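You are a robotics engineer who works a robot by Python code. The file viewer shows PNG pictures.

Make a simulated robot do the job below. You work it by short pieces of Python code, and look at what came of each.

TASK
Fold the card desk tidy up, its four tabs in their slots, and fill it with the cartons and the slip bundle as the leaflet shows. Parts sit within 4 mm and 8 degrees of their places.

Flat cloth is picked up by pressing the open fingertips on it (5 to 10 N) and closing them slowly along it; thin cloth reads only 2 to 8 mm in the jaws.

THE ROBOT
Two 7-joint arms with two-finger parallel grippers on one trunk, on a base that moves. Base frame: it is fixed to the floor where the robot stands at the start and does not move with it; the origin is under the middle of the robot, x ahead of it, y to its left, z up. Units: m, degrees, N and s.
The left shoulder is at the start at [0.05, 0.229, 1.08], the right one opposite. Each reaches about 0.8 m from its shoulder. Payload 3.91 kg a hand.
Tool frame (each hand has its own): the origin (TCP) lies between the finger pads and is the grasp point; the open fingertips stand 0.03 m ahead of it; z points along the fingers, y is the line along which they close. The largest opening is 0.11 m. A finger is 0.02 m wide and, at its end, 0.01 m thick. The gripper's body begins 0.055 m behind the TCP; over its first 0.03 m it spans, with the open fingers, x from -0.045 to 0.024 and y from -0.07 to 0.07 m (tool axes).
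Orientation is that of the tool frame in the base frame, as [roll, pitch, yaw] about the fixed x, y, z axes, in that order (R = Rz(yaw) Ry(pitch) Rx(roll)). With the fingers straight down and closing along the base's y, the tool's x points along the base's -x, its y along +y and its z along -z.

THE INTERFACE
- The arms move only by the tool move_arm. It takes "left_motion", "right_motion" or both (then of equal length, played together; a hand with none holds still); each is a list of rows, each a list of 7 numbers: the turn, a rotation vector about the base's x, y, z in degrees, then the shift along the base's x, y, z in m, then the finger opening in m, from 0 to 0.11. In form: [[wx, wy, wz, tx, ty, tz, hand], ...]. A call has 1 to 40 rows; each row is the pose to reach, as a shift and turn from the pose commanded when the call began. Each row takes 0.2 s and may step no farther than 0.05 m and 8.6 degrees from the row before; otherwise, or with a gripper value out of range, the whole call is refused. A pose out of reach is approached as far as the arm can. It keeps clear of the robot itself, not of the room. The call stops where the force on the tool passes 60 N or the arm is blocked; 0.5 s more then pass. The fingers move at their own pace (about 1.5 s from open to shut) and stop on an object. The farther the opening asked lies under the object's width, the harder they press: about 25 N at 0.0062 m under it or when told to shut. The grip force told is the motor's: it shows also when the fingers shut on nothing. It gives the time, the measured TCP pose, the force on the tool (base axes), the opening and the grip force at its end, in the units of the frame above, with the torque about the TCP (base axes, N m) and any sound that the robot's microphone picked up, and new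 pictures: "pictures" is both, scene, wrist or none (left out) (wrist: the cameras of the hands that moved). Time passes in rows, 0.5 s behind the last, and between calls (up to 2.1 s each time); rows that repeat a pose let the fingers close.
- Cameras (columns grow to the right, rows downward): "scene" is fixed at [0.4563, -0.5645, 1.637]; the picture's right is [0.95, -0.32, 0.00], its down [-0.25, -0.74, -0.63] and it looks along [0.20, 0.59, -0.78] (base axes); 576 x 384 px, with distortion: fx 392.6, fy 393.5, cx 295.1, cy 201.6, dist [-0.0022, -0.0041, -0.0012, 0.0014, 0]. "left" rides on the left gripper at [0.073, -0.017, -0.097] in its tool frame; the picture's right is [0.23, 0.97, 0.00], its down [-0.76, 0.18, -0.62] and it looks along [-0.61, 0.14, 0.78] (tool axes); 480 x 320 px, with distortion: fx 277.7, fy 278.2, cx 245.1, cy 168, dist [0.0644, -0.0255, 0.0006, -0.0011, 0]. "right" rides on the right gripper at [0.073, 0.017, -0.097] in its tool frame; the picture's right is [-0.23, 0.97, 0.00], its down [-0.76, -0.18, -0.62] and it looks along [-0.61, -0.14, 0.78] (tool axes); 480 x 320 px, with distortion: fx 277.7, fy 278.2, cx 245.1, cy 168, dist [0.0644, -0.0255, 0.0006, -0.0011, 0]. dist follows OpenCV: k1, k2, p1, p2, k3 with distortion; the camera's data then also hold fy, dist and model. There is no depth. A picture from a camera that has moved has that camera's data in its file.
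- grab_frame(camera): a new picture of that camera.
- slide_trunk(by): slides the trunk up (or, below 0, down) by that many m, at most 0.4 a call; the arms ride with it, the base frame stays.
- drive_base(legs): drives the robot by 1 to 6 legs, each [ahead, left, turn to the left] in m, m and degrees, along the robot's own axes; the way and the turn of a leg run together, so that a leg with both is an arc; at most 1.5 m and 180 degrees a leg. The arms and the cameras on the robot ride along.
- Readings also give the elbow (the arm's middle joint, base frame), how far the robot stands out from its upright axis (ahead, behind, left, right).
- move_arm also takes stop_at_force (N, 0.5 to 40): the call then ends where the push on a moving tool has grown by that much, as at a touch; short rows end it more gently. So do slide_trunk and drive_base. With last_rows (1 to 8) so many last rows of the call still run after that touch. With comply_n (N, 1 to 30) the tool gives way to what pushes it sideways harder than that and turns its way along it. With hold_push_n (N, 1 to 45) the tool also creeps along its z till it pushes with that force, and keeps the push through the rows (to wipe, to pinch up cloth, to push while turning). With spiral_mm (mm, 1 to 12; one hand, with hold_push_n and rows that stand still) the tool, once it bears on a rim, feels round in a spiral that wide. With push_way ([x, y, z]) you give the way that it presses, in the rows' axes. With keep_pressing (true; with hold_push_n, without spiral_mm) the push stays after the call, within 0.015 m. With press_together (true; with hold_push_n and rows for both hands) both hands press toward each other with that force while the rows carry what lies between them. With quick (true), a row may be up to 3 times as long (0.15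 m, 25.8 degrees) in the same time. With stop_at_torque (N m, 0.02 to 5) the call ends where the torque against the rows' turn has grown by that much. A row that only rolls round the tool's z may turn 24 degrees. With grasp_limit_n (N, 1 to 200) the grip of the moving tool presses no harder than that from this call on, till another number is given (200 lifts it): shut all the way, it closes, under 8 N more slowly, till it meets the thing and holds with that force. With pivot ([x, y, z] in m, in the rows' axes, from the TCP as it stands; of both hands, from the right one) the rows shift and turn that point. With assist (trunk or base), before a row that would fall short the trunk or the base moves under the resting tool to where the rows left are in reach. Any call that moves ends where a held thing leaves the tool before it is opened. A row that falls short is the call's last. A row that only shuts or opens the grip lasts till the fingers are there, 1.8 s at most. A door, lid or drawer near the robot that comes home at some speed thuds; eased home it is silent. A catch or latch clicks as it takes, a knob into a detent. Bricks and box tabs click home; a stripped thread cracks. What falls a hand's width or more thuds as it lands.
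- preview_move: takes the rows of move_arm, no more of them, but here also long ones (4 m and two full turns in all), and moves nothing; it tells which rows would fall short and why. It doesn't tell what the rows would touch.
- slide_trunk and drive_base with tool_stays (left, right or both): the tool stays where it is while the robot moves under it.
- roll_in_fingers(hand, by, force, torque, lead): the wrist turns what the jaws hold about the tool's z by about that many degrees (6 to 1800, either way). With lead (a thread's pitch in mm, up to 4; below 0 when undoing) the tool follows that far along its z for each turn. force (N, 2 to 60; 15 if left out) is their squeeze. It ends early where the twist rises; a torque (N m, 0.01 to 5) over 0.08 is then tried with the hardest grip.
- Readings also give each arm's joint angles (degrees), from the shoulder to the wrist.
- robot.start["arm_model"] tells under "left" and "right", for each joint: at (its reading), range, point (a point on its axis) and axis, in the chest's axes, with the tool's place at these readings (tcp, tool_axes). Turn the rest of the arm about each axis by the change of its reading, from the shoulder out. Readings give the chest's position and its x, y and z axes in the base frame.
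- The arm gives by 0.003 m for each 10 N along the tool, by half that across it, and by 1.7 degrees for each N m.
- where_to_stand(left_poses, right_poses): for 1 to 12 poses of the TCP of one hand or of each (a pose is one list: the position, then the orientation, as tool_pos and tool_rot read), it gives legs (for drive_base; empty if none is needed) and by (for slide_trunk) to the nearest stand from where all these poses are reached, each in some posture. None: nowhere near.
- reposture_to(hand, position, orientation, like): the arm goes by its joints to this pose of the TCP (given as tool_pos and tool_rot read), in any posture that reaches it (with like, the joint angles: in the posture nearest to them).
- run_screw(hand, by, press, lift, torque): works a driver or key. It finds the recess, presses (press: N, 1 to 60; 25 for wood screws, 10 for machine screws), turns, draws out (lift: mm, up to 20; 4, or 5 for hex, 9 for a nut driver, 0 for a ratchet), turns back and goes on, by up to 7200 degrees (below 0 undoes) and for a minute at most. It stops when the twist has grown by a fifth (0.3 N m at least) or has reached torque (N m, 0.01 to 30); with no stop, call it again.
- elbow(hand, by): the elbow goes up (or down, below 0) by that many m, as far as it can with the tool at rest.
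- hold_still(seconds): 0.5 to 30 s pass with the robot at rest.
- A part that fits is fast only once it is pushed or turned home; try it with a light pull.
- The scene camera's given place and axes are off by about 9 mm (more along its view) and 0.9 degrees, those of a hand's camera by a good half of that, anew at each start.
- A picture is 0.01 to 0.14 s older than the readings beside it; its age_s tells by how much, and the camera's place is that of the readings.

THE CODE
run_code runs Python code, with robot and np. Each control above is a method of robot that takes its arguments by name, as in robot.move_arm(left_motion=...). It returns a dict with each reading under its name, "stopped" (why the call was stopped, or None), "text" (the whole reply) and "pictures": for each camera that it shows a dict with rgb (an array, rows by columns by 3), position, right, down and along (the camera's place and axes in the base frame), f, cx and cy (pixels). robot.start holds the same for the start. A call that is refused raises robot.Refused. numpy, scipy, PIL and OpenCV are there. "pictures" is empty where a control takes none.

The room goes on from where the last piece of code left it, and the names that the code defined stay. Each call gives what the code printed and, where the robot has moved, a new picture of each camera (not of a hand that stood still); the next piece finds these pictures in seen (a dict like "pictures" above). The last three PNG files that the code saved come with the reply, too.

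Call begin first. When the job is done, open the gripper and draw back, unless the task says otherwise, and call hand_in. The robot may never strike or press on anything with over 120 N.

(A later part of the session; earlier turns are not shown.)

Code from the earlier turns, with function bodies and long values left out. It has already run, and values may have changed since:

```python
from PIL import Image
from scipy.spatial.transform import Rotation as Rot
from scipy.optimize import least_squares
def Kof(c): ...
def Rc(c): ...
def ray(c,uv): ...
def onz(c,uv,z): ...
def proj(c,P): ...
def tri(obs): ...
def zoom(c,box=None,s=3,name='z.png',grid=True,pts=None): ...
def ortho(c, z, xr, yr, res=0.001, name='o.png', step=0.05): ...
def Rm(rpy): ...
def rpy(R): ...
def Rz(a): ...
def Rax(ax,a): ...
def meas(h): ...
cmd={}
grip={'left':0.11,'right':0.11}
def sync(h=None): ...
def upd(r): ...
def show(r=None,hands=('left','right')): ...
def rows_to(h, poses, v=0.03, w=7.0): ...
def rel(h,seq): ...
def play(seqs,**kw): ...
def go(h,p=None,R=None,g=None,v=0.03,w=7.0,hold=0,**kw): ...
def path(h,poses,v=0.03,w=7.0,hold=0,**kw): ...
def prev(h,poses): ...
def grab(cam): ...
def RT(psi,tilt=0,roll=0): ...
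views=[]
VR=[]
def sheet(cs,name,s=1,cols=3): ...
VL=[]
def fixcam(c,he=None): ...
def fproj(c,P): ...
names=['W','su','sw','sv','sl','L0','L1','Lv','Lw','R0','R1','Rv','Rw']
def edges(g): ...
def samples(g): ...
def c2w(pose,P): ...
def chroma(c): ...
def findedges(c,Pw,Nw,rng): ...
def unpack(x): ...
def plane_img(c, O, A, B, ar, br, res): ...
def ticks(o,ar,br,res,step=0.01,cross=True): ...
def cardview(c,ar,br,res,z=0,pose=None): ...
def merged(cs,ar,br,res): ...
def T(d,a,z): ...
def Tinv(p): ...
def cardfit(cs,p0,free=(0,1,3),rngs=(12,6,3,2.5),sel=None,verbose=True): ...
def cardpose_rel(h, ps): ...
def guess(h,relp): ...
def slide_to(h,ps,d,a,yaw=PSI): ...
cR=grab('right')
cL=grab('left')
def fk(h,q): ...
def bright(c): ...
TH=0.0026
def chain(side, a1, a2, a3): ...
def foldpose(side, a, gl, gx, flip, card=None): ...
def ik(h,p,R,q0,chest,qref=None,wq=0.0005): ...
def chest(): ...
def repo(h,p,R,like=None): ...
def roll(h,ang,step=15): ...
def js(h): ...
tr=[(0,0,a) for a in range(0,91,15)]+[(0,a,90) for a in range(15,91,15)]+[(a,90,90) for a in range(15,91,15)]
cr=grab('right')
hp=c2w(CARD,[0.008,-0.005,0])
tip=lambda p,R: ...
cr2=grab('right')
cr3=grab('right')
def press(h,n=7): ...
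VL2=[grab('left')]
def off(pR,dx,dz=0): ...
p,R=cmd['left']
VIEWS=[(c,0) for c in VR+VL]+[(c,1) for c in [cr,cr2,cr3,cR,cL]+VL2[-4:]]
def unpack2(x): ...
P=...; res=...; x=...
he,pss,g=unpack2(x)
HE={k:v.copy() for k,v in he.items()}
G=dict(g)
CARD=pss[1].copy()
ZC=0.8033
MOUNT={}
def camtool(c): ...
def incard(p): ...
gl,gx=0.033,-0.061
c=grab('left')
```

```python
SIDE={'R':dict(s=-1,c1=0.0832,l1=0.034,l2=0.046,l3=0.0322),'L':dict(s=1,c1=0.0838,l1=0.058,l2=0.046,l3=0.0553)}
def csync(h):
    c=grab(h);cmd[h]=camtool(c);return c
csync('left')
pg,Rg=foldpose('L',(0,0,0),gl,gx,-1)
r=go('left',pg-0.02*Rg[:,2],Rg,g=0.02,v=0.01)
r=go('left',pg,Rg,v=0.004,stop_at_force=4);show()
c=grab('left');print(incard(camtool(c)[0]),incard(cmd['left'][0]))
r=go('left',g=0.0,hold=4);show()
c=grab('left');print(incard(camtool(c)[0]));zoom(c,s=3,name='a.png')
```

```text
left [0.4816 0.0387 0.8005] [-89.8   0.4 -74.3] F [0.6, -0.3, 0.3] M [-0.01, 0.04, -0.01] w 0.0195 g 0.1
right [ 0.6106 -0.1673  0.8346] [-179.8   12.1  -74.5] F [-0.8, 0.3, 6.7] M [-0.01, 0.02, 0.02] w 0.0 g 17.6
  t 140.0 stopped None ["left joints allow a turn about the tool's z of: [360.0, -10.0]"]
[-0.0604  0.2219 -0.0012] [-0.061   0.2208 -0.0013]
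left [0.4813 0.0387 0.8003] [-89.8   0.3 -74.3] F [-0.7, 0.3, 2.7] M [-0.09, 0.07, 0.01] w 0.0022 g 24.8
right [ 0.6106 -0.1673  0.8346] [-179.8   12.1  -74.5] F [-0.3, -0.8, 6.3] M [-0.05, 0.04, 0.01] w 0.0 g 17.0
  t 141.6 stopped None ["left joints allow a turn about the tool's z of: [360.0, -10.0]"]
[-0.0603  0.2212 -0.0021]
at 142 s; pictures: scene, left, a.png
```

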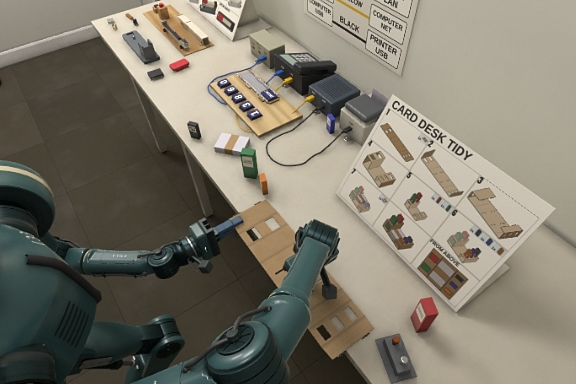

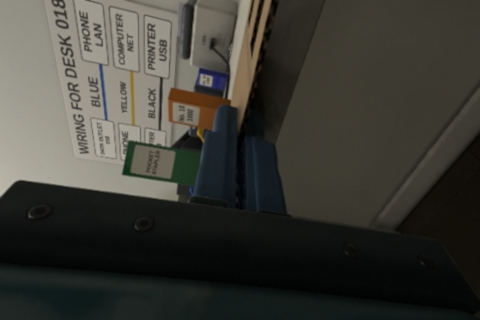

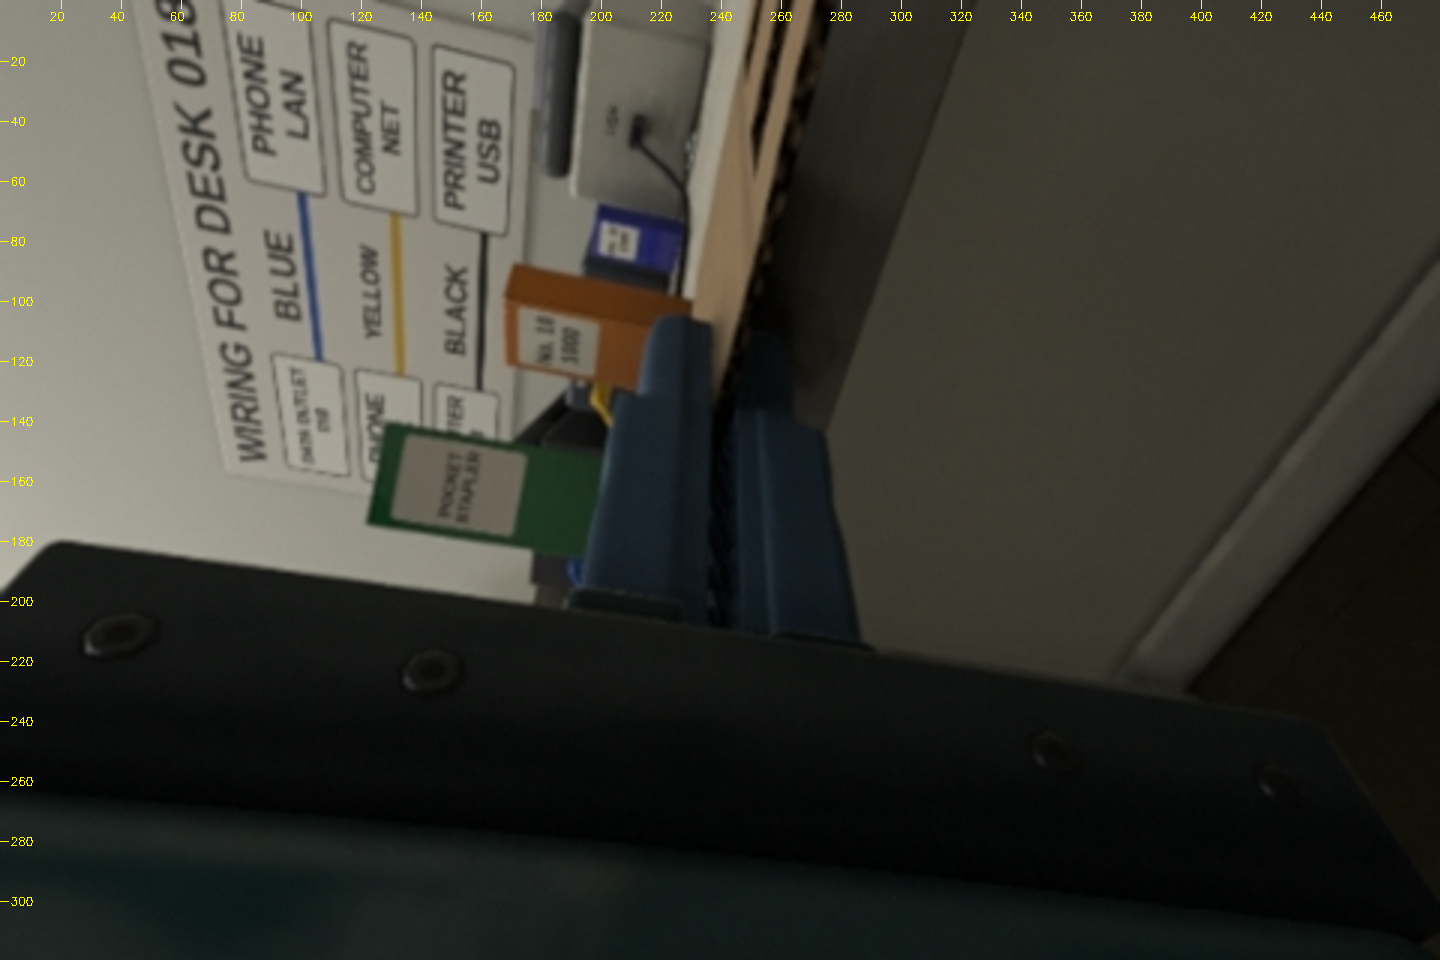

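```python
def lin(a,b,step=4):
    a=np.array(a,float);b=np.array(b,float);n=max(1,int(np.ceil(np.abs(b-a).sum()/step)))
    return [tuple(a+(b-a)*i/n) for i in range(1,n+1)]
def fold(h,side,a,b,gl,gx,flip,d=(0,0,0),stop=10,step=4,hold=2,quiet=False):
    seq=[]
    for t in lin(a,b,step):
        p,R=foldpose(side,t,gl,gx,flip);seq.append((p+Rz(CARD[3])@np.array(d),R,grip[h]))
    r=play({h:seq+[seq[-1]]*hold},stop_at_force=stop)
    Rc_=Rz(-CARD[3]);o='left' if h=='right' else 'right'
    print(np.round(b),'F',(Rc_@np.array(r[h+'_ft_force'])).round(1),'M',(Rc_@np.array(r[h+'_moment'])).round(2),'w',r[h+'_gripper_width'],'holdF',(Rc_@np.array(r[o+'_ft_force'])).round(1),r['stopped'],[l for l in r['text'].split('\n') if 'sound' in l or 'click' in l or 'heard' in l or 'short' in l])
    return r
a=(0,0,0);pics=[]
for t in(15,30,45,60):
    b=(0,0,t);r=fold('left','L',a,b,gl,gx,-1,d=(0,0,0.001));a=b;pics.append(grab('left'))
    if r['stopped']: break
sheet(pics,'a.png',cols=2,s=1.4)
```

```text
[ 0  0 15] F [ 0.3 -0.4  1.5] M [-0.1   0.04  0.04] w 0.0022 holdF [ 0.6 -0.3  6.8] None []
[ 0  0 30] F [-1.1  1.2  1.9] M [-0.14  0.11  0.03] w 0.0022 holdF [-0.7  0.5  6.2] None []
[ 0  0 45] F [-1.8  1.1  2.5] M [-0.14  0.05  0.02] w 0.0022 holdF [-1.2 -0.4  6.7] None []
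[ 0  0 60] F [0.8 0.2 2.4] M [-0.15  0.08 -0.01] w 0.0022 holdF [-0.9  0.2  7.6] None []
at 147 s; pictures: scene, left, a.png
```

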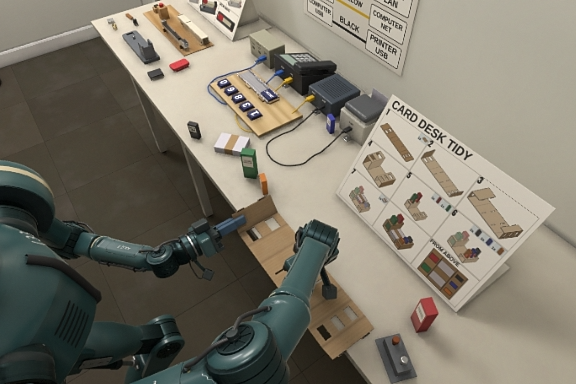

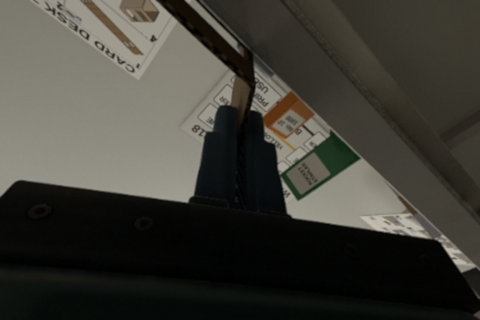

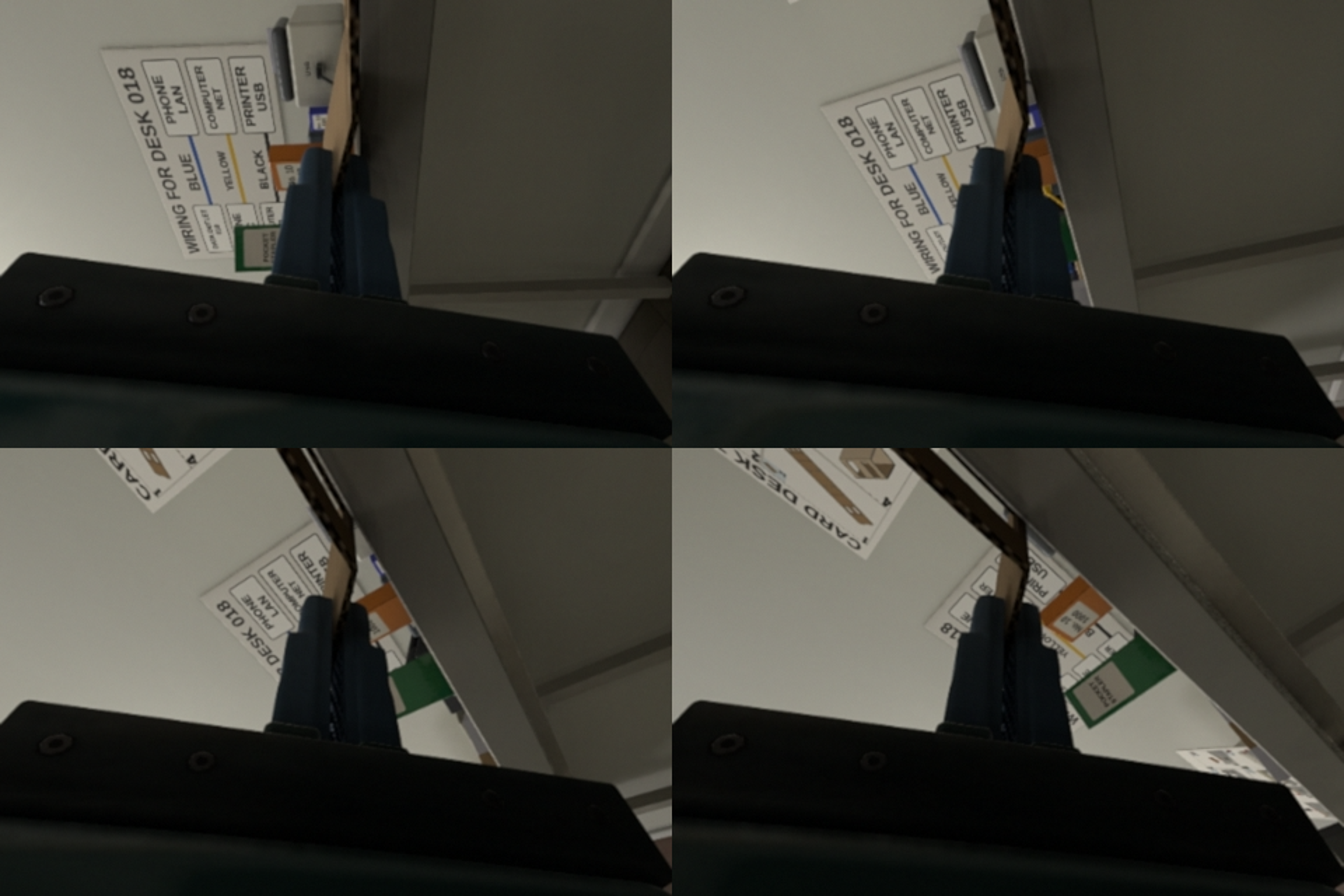

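```python
for t in(75,90,105,98,90,83,75):
    b=(0,0,t);r=fold('left','L',a,b,gl,gx,-1,d=(0,0,0.001),hold=4);a=b
    if r['stopped']: break
```

```text
[ 0  0 75] F [-0.6  0.4  1. ] M [-0.05  0.1   0.01] w 0.0022 holdF [-0.7 -0.   6.2] None []
[ 0  0 90] F [ 1.3 -2.8  1.8] M [-0.11  0.11  0.04] w 0.0022 holdF [0.6 0.2 6.5] None []
[  0   0 105] F [ 1.7 -2.8  2.3] M [-0.18  0.07  0.05] w 0.0022 holdF [ 0.3 -0.4  6.5] None []
[ 0  0 98] F [ 0.9 -2.5  2.2] M [-0.1  -0.01  0.04] w 0.0022 holdF [-0.4  0.6  6.7] None []
[ 0  0 90] F [ 0.5 -1.5  2.5] M [-0.09  0.09  0.02] w 0.0022 holdF [-1.1  0.3  6.7] None []
[ 0  0 83] F [ 0.9 -1.3  1.4] M [-0.11 -0.1  -0.02] w 0.0022 holdF [0.2 1.  6.9] None []
[ 0  0 75] F [ 1.  -0.7  3.3] M [-0.08  0.08  0.  ] w 0.0022 holdF [ 0.1 -0.   7. ] None []
at 158 s; pictures: scene, left
```

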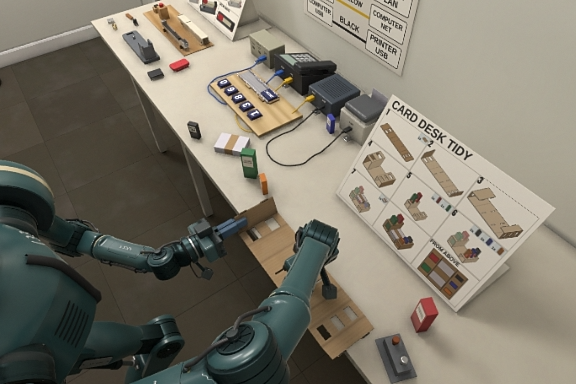

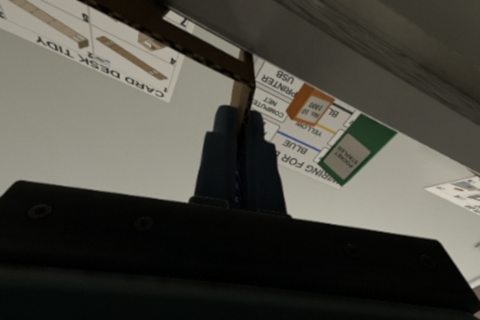

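```python
r=go('left',g=0.045,hold=4);show()
c=grab('left')
def edgeview(c,ar,br=(0.13,-0.02),X=-0.06,res=0.0002):
    R=Rz(CARD[3]);O=c2w(CARD,[X,0,0])
    return ticks(plane_img(fixcam(c),O,R[:,1],np.array([0,0,1.]),ar,br,res),ar,br,res)
def gam(o,g=0.55): return (255*(o/255.)**g).astype('u1')
Image.fromarray(gam(edgeview(c,(0.27,0.08),(0.08,-0.03)))).save('a.png')
```

```text
left [0.4872 0.0161 0.8335] [-89.4  75.3 -74. ] F [0.1, -0.4, -0.2] M [0.03, -0.02, 0.01] w 0.0448 g 0.1
right [ 0.6106 -0.167   0.8346] [-179.8   12.   -74.5] F [-1.2, 0.3, 5.6] M [-0.05, 0.04, -0.03] w 0.0 g 17.1
  t 160.1 stopped None ["left joints allow a turn about the tool's z of: [330.0, -90.0]"]
at 160 s; pictures: scene, left, a.png
```

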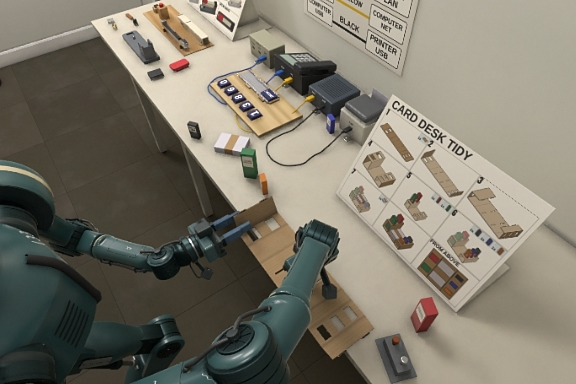

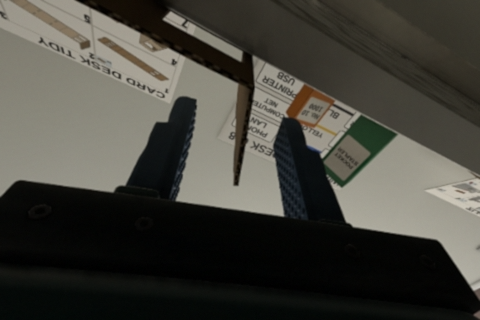

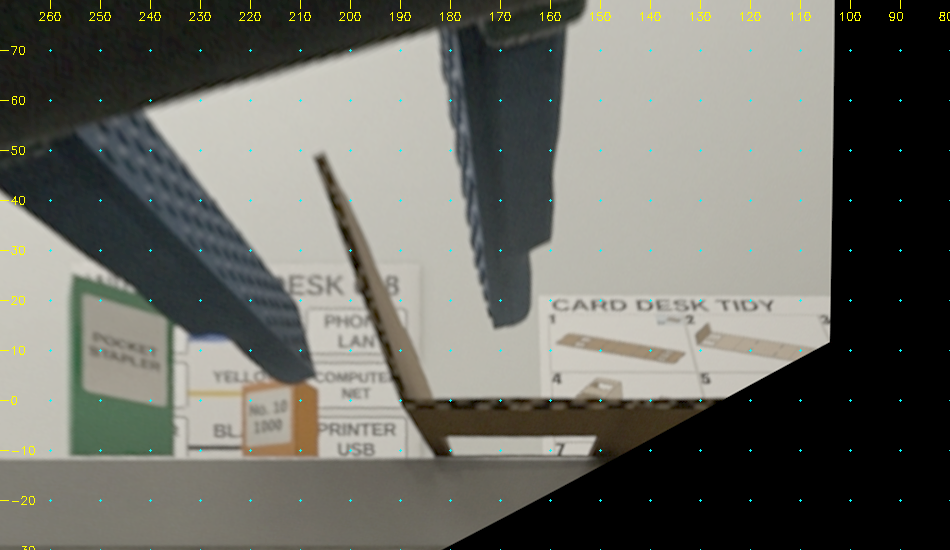

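```python
r=fold('left','L',a,(0,0,72),gl,gx,-1,d=(0,0,0.001));a=(0,0,72)
r=go('left',g=0.0,hold=2);show(hands=['left'])
for t in(100,115,124,105,90):
    b=(0,0,t);r=fold('left','L',a,b,gl,gx,-1,d=(0,0,0.001),hold=3);a=b
    if r['stopped']: break
r=go('left',g=0.04,hold=4);show()
c=grab('left')
Image.fromarray(gam(edgeview(c,(0.27,0.08),(0.08,-0.03)))).save('a.png')
```

```text
[ 0  0 72] F [-0.3 -0.3 -0.8] M [-0.   -0.01 -0.02] w 0.0448 holdF [-0.   0.7  6.4] None []
left [0.4869 0.0175 0.8337] [-89.9  72.3 -74.4] F [1.1, -1.9, -0.1] M [-0.02, 0.01, 0.07] w 0.0024 g 25.1
  t 162.4 stopped None ["left joints allow a turn about the tool's z of: [330.0, -90.0]"]
[  0   0 100] F [-0.2  0.6  1. ] M [-0.02  0.04  0.04] w 0.0024 holdF [-0.3  0.5  6.3] None []
[  0   0 115] F [0.9 0.7 2.4] M [-0.06  0.01  0.05] w 0.0024 holdF [-0.8  0.1  4.8] None []
[  0   0 124] F [ 0.1 -1.5  1.2] M [-0.09  0.07  0.07] w 0.0024 holdF [0.1 1.4 6.4] None []
[  0   0 105] F [ 1.6 -0.7  0.8] M [-0.05  0.05  0.03] w 0.0024 holdF [-0.7  1.6  6.4] None []
[ 0  0 90] F [ 0.5 -0.4  1.2] M [-0.01  0.09  0.04] w 0.0024 holdF [-0.5  1.3  7.1] None []
left [0.4895 0.0074 0.8358] [50.7 89.8 65.8] F [-0.3, -0.8, 0.0] M [0.0, -0.02, 0.0] w 0.0405 g 0.0
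right [ 0.6104 -0.1662  0.835 ] [-179.8   12.   -74.5] F [-0.5, 0.3, 6.1] M [-0.01, 0.04, 0.0] w 0.0 g 17.7
  t 172.7 stopped None ["left joints allow a turn about the tool's z of: [310.0, -100.0]"]
at 173 s; pictures: scene, left, a.png
```

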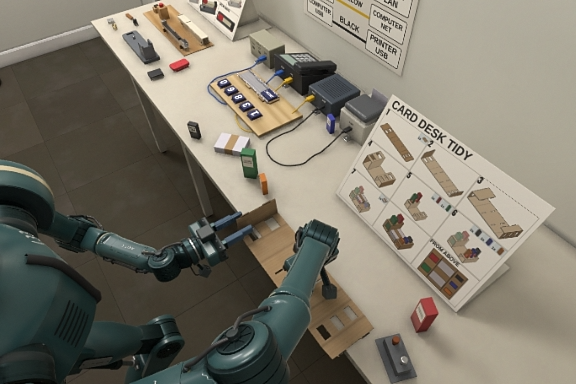

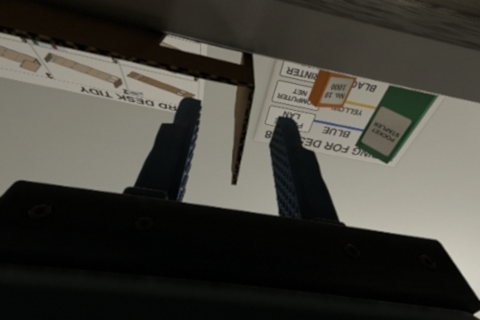

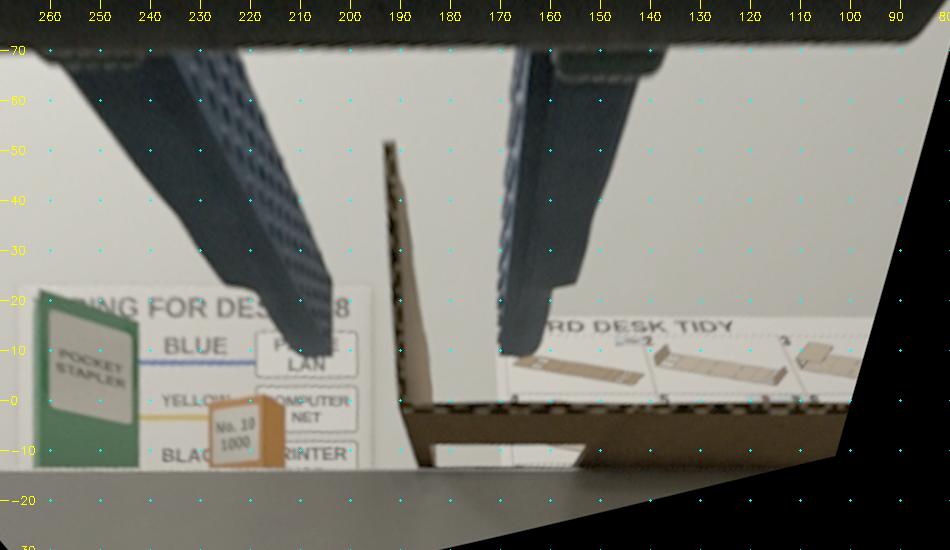

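```python
p,R=cmd['left']
r=go('left',p-0.055*R[:,2],v=0.015)
p,R=cmd['left'];r=go('left',p+[0,0.03,0.08]);js('left')
sync('right');p,R=cmd['right']
r=go('right',p+[0,0,0.02],v=0.005);r=go('right',hp+[0,0,0.17],RT(105),hold=1)
c=grab('right');CARD=cardfit([c],CARD,sel=lambda P:P[:,1]<0.14)
roll('right',-270)
r=go('right',(0.58,-0.30,1.05),g=0.03);js('right')
pg,Rg=foldpose('R',(0,0,0),0.018,-0.057,-1)
r=repo('right',(0.60,-0.28,1.03),Rg,[34,28,-39,120,-25,-80,-40])
```

```text
left [1.1, 28.5, -43.6, 138.7, -54.5, -68.2, 60.6] [0.0731, 0.18, 0.7977] chest z 1.0749
card [ 0.5991 -0.1568  0.8033 15.605 ] T [0.0248 0.0221 0.8033] n 66 med 0.14
right [113.6, 34.9, -96.2, 82.3, -71.5, 99.7, -139.1] [0.4014, -0.5369, 1.1765] chest z 1.0739
right [ 0.5995 -0.2809  1.0291] [-90.    0.  -74.3] F [-0.1, 0.2, 0.3] M [0.01, -0.02, -0.01] w 0.03 g 0.1
  t 188.1 stopped None []
[97.8, 54.0, -108.5, 129.6, -9.2, -68.1, 13.2] [0.3623, -0.619, 1.094]
at 188 s; pictures: scene, right, left
```

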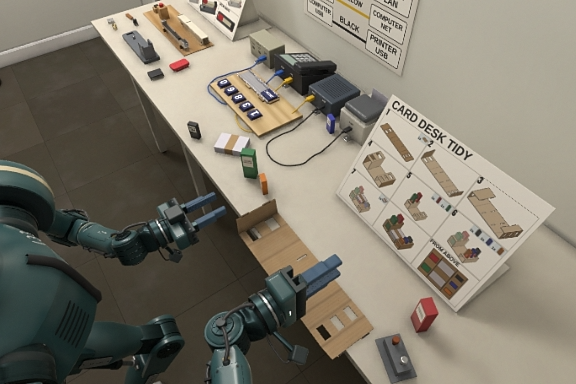

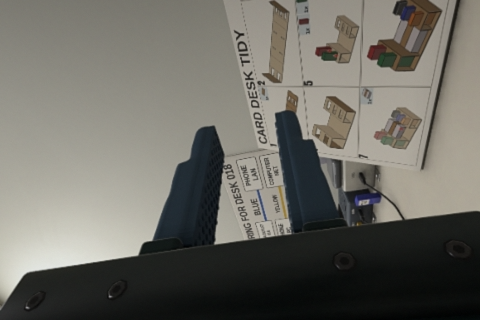

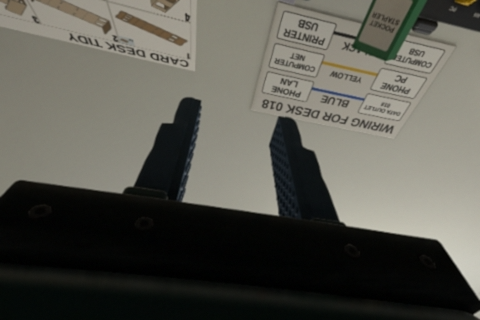

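```python
r=upd(robot.elbow(hand='right',by=-0.29));js('right')
roll('right',180);js('right')
glR,gxR=0.0185,-0.058
pg,Rg=foldpose('R',(0,0,0),glR,gxR,1)
print(rpy(cmd['right'][1]),rpy(Rg))
pre=pg-0.055*Rg[:,2]
print(pre,prev('right',[((0.57,-0.34,0.93),Rg),(pre+[0,0,0.08],Rg),(pre,Rg)]))
r=path('right',[((0.57,-0.34,0.95),Rg,None),(pre+[0,0,0.09],Rg,None)],hold=1);show(hands=['right']);js('right')
```

```text
right [22.7, 17.5, -18.2, 129.6, -3.6, -58.7, -65.6] [0.2798, -0.4776, 0.8078] chest z 1.0737
right [17.7, -6.3, -5.1, 129.5, 1.2, -57.9, 85.0] [0.2412, -0.3596, 0.7854] chest z 1.0742
[ 90.    0.  105.7] [ 90.      0.    105.605]
[ 0.5392 -0.3622  0.802 ] every row is in reach
right [ 0.5417 -0.3609  0.892 ] [ 90.    0.1 105.8] F [0.3, 0.1, 0.0] M [-0.04, 0.02, 0.02] w 0.03 g 0.0
  t 195.9 stopped None ["right joints allow a turn about the tool's z of: [40.0, -360.0]"]
right [-14.1, 9.1, 3.0, 131.5, 18.5, -27.5, 82.9] [0.0866, -0.4668, 0.7737] chest z 1.0741
at 196 s; pictures: scene, right, left
```

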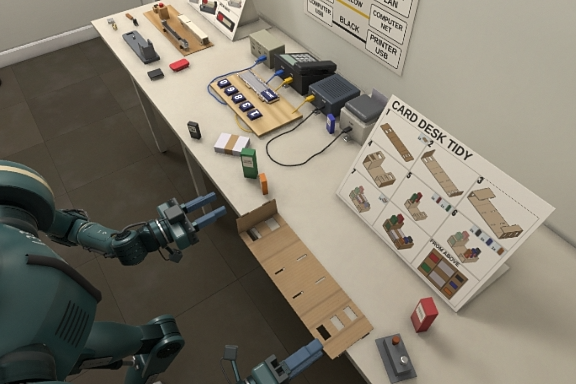

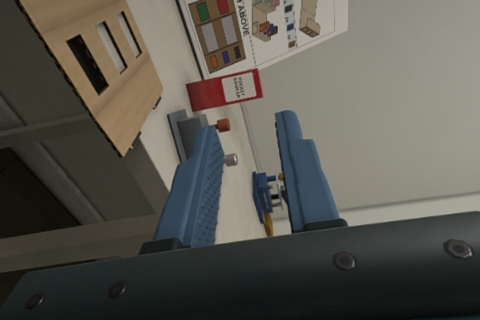

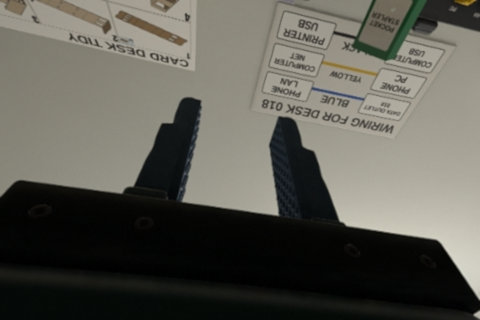

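```python
p,R=cmd['left']
r=path('left',[(p+[0.03,0,0.06],R,0.0),((0.54,0.02,1.08),R,0.0)]);js('left')
hp=c2w(CARD,[0.008,0.005,0]);RH=RT(CARD[3]-90,12)
r=repo('left',(0.57,-0.06,1.06),RT(CARD[3]-90,0),[110,15,-110,75,-65,90,135])
```

```text
left [37.3, 12.9, -33.3, 129.8, -25.2, -83.2, 35.1] [0.2603, 0.1288, 0.8394] chest z 1.0739
left [ 0.5703 -0.0604  1.0586] [179.9   0.  105.6] F [0.3, 0.1, -0.3] M [-0.05, -0.01, -0.03] w 0.0 g 18.5
  t 202.8 stopped None []
[119.6, 11.3, -107.5, 63.6, -59.3, 93.7, 146.3] [0.3342, 0.125, 1.2202]
at 203 s; pictures: scene, left
```

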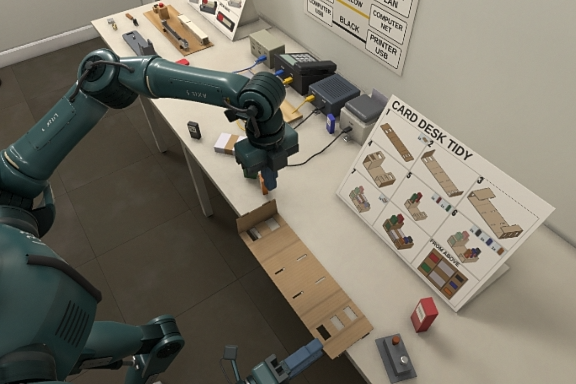

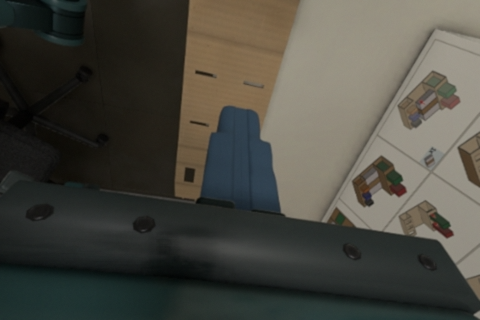

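```python
basesel=lambda P:np.abs(P[:,1])<0.08
def holddown(h,X,Y,sel=basesel,tilt=12,n=7):
    global CARD
    hp=c2w(CARD,[X,Y,0]);RH=RT(CARD[3]+(90 if h=='right' else -90),tilt)
    r=go(h,tip(hp+[0,0,0.10],RH),RH,g=0.0)
    r=go(h,tip(hp+[0,0,0.05],RH),RH,hold=1);c1=csync(h)
    CARD=cardfit([c1],CARD,sel=sel);hp=c2w(CARD,[X,Y,0])
    r=go(h,tip(hp+[0,0,0.010],RH),RH,hold=1,v=0.015)
    r=go(h,tip(hp-[0,0,0.006],RH),RH,v=0.002,stop_at_force=3)
    print('tip',incard(meas(h)[0]+0.03*RH[:,2]),r['stopped'] is not None)
    press(h,n);c2=grab(h);CARD=cardfit([c1,c2],CARD,sel=sel);js(h);return c2
c=holddown('left',0.008,0.005,sel=lambda P:P[:,1]<0.14)
pg,Rg=foldpose('R',(0,0,0),glR,gxR,1)
r=go('right',pg-0.05*Rg[:,2],Rg,g=0.02,v=0.02,hold=1);c=csync('right');js('right')
print(prev('right',[foldpose('R',a,glR,gxR,1) for a in tr[:10]]))
zoom(c,(160,0,320,160),s=7,name='a.png',pts=fproj(fixcam(c),c2w(CARD,[[0.0575,-0.1954,0],[-0.0575,-0.1954,0],[-0.0575,-0.1954,-TH],[-0.06,-0.1632,0],[-0.06,-0.1632,-TH]])))
```

```text
card [ 0.6003 -0.1568  0.8033 15.6526] T [0.026  0.0218 0.8033] n 67 med 0.29
tip [0.0087 0.005  0.002 ] True
left [ 0.6055 -0.1436  0.8345] [179.9  12.1 105.9] F [-1.6, 0.3, 7.3] M [0.07, 0.05, 0.03] w 0.0 g 18.9
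  t 210.2 stopped None ["left joints allow a turn about the tool's z of: [320.0, -20.0]"]
card [ 0.5997 -0.1564  0.8033 15.8272] T [0.0255 0.0223 0.8033] n 113 med 0.7
left [95.4, 3.8, -111.8, 60.6, -67.9, 63.8, 149.2] [0.3764, 0.0864, 1.0939] chest z 1.0737
right [-17.4, 11.7, -1.3, 116.4, 20.8, -8.4, 80.0] [0.0731, -0.4826, 0.7789] chest z 1.0737
every row is in reach
at 212 s; pictures: scene, right, left, a.png
```

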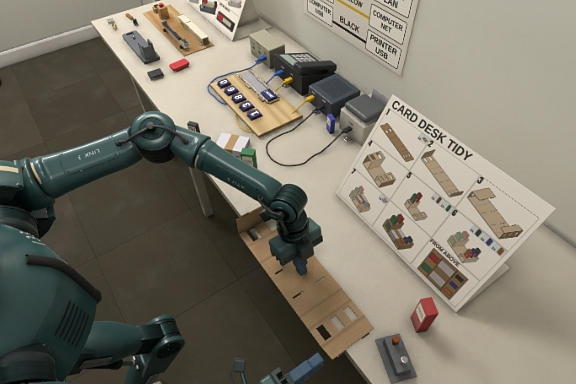

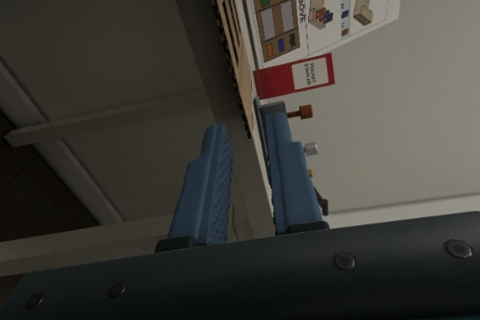

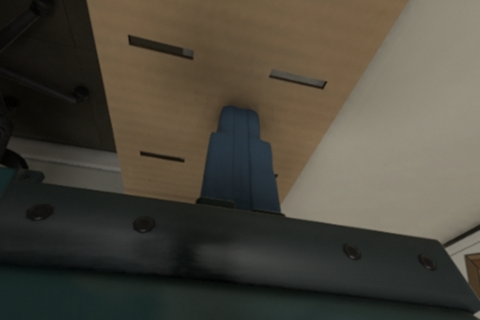

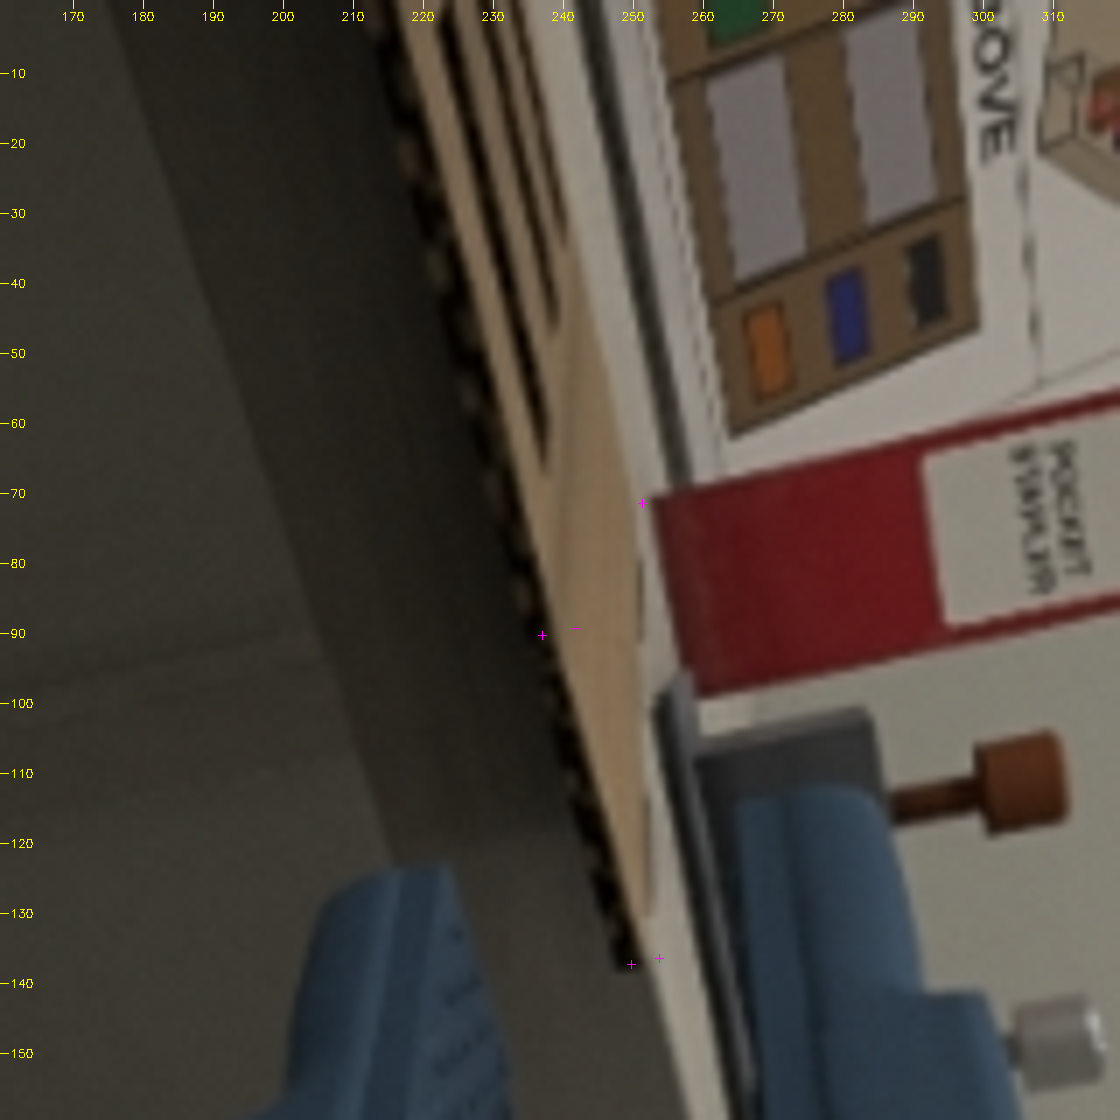

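```python
r=go('right',pg-0.02*Rg[:,2],Rg,v=0.01)
r=go('right',pg,Rg,v=0.004,stop_at_force=4);show(hands=['right'])
c=grab('right');print(incard(camtool(c)[0]),incard(cmd['right'][0]))
r=go('right',g=0.0,hold=4);show(hands=['right'])
a=(0,0,0);pics=[]
for t in(20,45,70,90):
    b=(0,0,t);r=fold('right','R',a,b,glR,gxR,1,d=(0,0,0.0005));a=b
    if r['stopped']: break
js('right');c=grab('right')
Image.fromarray(gam(edgeview(c,(-0.05,-0.24),(0.06,-0.03)))).save('a.png')
```

```text
right [ 0.5931 -0.3464  0.8021] [ 90.    0.1 105.8] F [-0.2, 0.0, 0.1] M [0.02, 0.01, 0.03] w 0.02 g 0.0
  t 214.1 stopped None ["right joints allow a turn about the tool's z of: [80.0, -360.0]"]
[-0.0579 -0.1826 -0.0016] [-0.058  -0.1817 -0.0013]
right [ 0.5935 -0.3466  0.8018] [ 90.1   0.  105.9] F [-0.5, 2.3, 0.5] M [0.01, -0.04, 0.05] w 0.0022 g 25.0
  t 216.4 stopped None ["right joints allow a turn about the tool's z of: [80.0, -360.0]"]
[ 0  0 20] F [0.8 1.8 2.4] M [ 0.15 -0.12 -0.01] w 0.0022 holdF [-0.2 -0.1  7.4] None []
[ 0  0 45] F [1.3 2.3 1.8] M [ 0.1  -0.24 -0.11] w 0.0022 holdF [-0.7 -1.   7. ] None []
[ 0  0 70] F [-0.2  0.7  0.7] M [0.05 0.01 0.  ] w 0.0022 holdF [-1.6 -0.7  7.6] None []
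[ 0  0 90] F [-0.1 -0.9  2. ] M [0.08 0.03 0.  ] w 0.0022 holdF [-0.8  0.1  7.6] None []
right [-6.4, 18.1, -11.6, 112.8, -23.6, -15.8, 39.2] [0.1361, -0.5037, 0.7794] chest z 1.0736
at 224 s; pictures: scene, right, a.png
```

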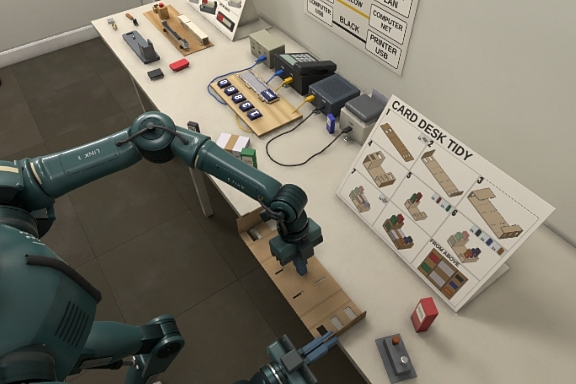

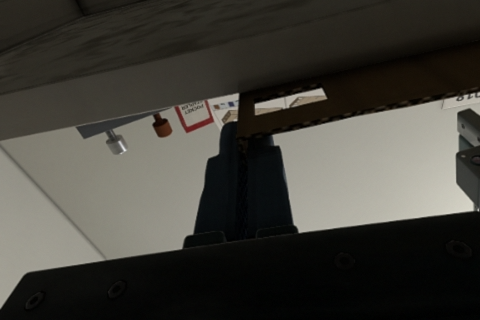

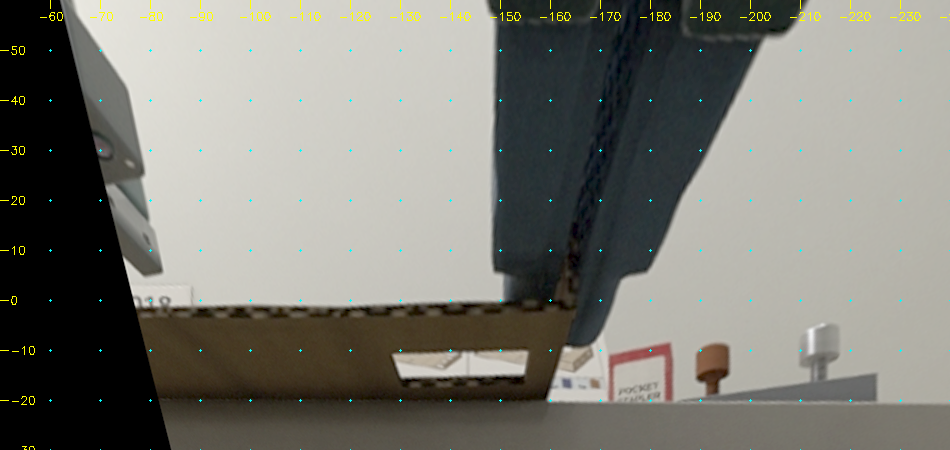

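```python
r=fold('right','R',a,(0,0,58),glR,gxR,1,d=(0,0,0.0005));a=(0,0,58)
r=go('right',g=0.016,hold=2)
c=grab('right');e1=gam(edgeview(c,(-0.05,-0.24),(0.06,-0.03)))
gl2=0.027
r=go('right',*foldpose('R',a,gl2,gxR,1),v=0.004)
r=go('right',g=0.0,hold=2);show(hands=['right'])
for t in(90,110,118,125,105,90):
    b=(0,0,t);r=fold('right','R',a,b,gl2,gxR,1,d=(0,0,0.0005));a=b
    if r['stopped']: break
r=go('right',g=0.02,hold=3)
c=grab('right');e2=gam(edgeview(c,(-0.05,-0.24),(0.06,-0.03)))
Image.fromarray(np.vstack([e1,e2])).save('a.png')
```

```text
[ 0  0 58] F [-0.6  1.1 -0.4] M [ 0.01 -0.    0.09] w 0.0022 holdF [-1.6 -0.4  7.2] None []
right [ 0.5924 -0.3422  0.8249] [ 90.1  58.  105.9] F [-0.3, 0.8, 0.4] M [-0.01, 0.02, 0.02] w 0.0023 g 24.9
  t 228.9 stopped None ["right joints allow a turn about the tool's z of: [110.0, -320.0]"]
[ 0  0 90] F [-1.2 -1.1  1.3] M [0.02 0.05 0.01] w 0.0023 holdF [-0.4 -0.9  6.7] None []
[  0   0 110] F [ 0.2 -2.1  2. ] M [0.03 0.   0.01] w 0.0023 holdF [-0.5  0.2  6.6] None []
[  0   0 118] F [-0.4 -1.3  1.6] M [0.   0.01 0.03] w 0.0023 holdF [-0.7  0.1  7.4] None []
[  0   0 125] F [-1.  -1.7  2.2] M [ 0.04  0.02 -0.01] w 0.0023 holdF [-0.8 -0.4  7.6] None []
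[  0   0 105] F [ 1.  -1.4 -0.2] M [-0.03  0.01  0.06] w 0.0023 holdF [0.  0.  7.1] None []
[ 0  0 90] F [ 1.7 -0.2 -0.3] M [0.04 0.02 0.  ] w 0.0023 holdF [-0.9  0.5  7.2] None []
at 239 s; pictures: scene, right, a.png
```

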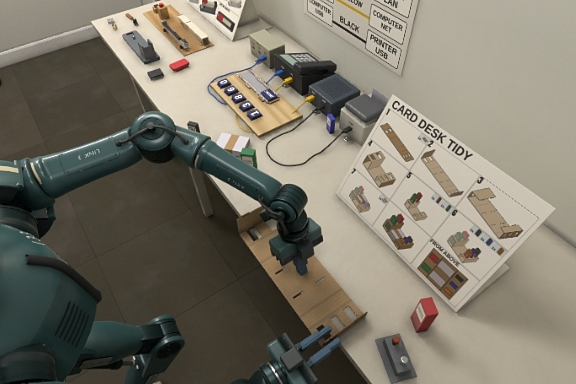

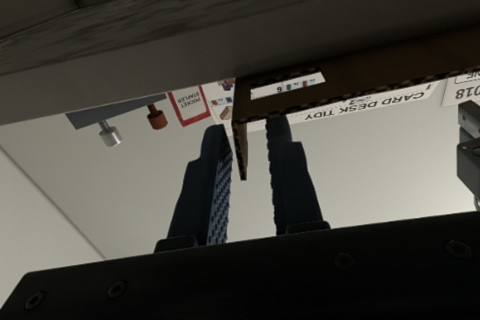

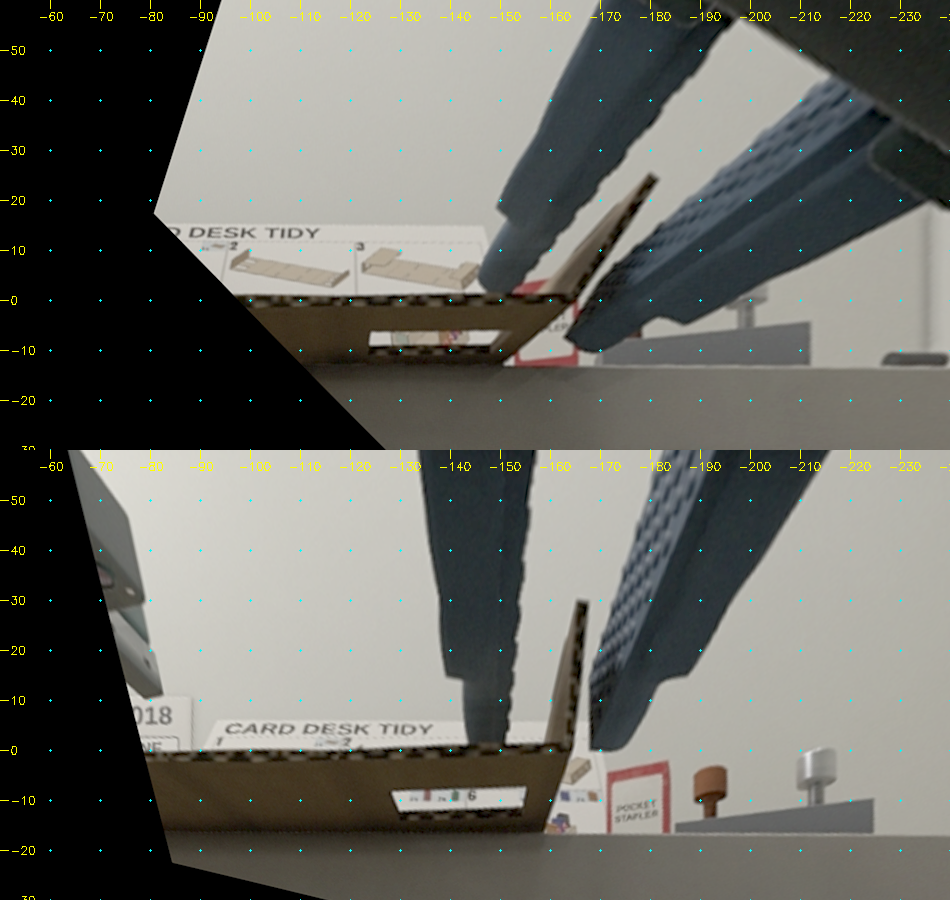

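```python
a=(0,0,86)
r=go('right',*foldpose('R',a,glR,gxR,1),v=0.004)
r=go('right',g=0.0,hold=2);show(hands=['right'])
es=[]
for t in(20,45,70,90):
    b=(0,t,86);r=fold('right','R',a,b,glR,gxR,1,d=(0,0,0.0005));a=b
    c=grab('right');es.append(gam(edgeview(c,(-0.03,-0.20),(0.08,-0.02),res=0.00025)))
    if r['stopped']: break
js('right');sheet(es,'a.png',cols=2)
```

```text
right [ 0.5886 -0.3303  0.8206] [ 93.8  85.9 109.4] F [-0.2, 2.1, 0.5] M [0.04, -0.03, 0.03] w 0.0024 g 24.7
  t 241.2 stopped None ["right joints allow a turn about the tool's z of: [130.0, -290.0]"]
[ 0 20 86] F [-1.2 -2.3  0.4] M [-0.03  0.02 -0.01] w 0.0024 holdF [-0.1  0.   6.2] None []
[ 0 45 86] F [-2.1 -5.1  2.3] M [-0.07  0.18 -0.13] w 0.0024 holdF [0.7 3.6 6.9] None []
[ 0 70 86] F [-0.4 -2.2  1.8] M [-0.04  0.16 -0.22] w 0.0024 holdF [-0.7  2.7  7.6] None []
[ 0 90 86] F [ 0.9 -1.   2. ] M [-0.01  0.03 -0.28] w 0.0024 holdF [0.1 3.2 8.3] None []
right [9.0, 33.0, -40.4, 117.4, -47.5, -42.2, -11.3] [0.2139, -0.5571, 0.8144] chest z 1.0747
at 248 s; pictures: scene, right, a.png
```

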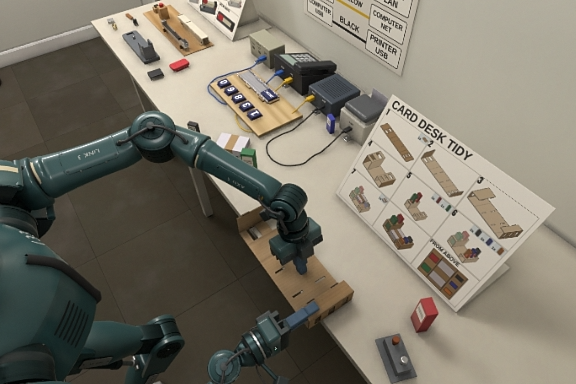

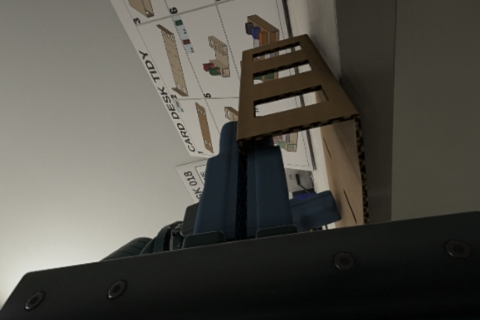

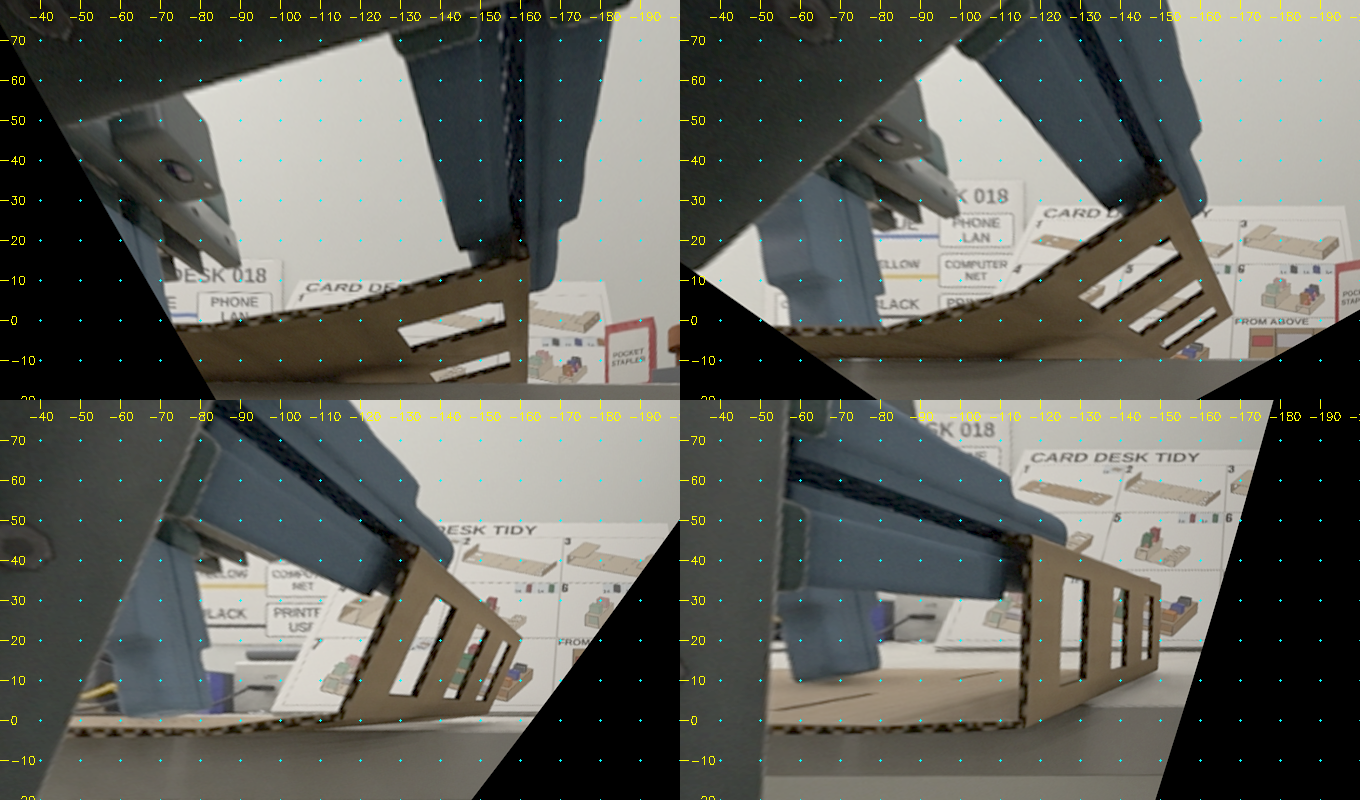

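```python
es=[]
for b in((0,108,80),(0,124,75),(0,105,82),(0,88,86)):
    r=fold('right','R',a,b,glR,gxR,1,d=(0,0,0.0));a=b
    if b[1]==124: c=grab('right');es.append(gam(edgeview(c,(-0.03,-0.20),(0.08,-0.02),res=0.00025)))
    if r['stopped']: break
r=go('right',g=0.02,hold=3);show()
cl=grab('left');CARD=cardfit([cl],CARD,sel=basesel)
c=grab('right');es.append(gam(edgeview(c,(-0.03,-0.20),(0.08,-0.02),res=0.00025)))
js('right');sheet(es,'a.png',cols=2)
```

```text
[  0 108  80] F [ 0.1 -1.2  3.4] M [-0.06  0.06 -0.22] w 0.0024 holdF [0.3 2.1 8.2] None []
[  0 124  75] F [ 1.  -1.   2.3] M [-0.05  0.04 -0.28] w 0.0024 holdF [0.2 3.2 7.6] None []
[  0 105  82] F [ 0.5 -0.2  0.9] M [-0.05 -0.01 -0.28] w 0.0024 holdF [-1.8  2.9  7.5] None []
[ 0 88 86] F [ 0.2  0.3 -0.2] M [0.04 0.09 0.02] w 0.0024 holdF [-0.1  3.   7.4] None []
left [ 0.6057 -0.1426  0.8338] [179.9  11.9 106.1] F [-0.9, 1.7, 8.3] M [0.11, 0.05, 0.01] w 0.0 g 18.2
right [ 0.5716 -0.269   0.8488] [-89.6   6.1 -74.6] F [0.3, -0.2, -0.4] M [0.02, 0.01, 0.02] w 0.0203 g 0.0
  t 257.0 stopped None ["right joints allow a turn about the tool's z of: [150.0, -220.0]"]
card [ 0.599  -0.1562  0.8033 15.4335] T [0.025  0.0227 0.8033] n 51 med 0.44
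right [8.3, 32.9, -39.6, 117.3, -47.9, -40.9, -8.9] [0.2087, -0.5598, 0.8091] chest z 1.0746
at 257 s; pictures: scene, right, a.png
```

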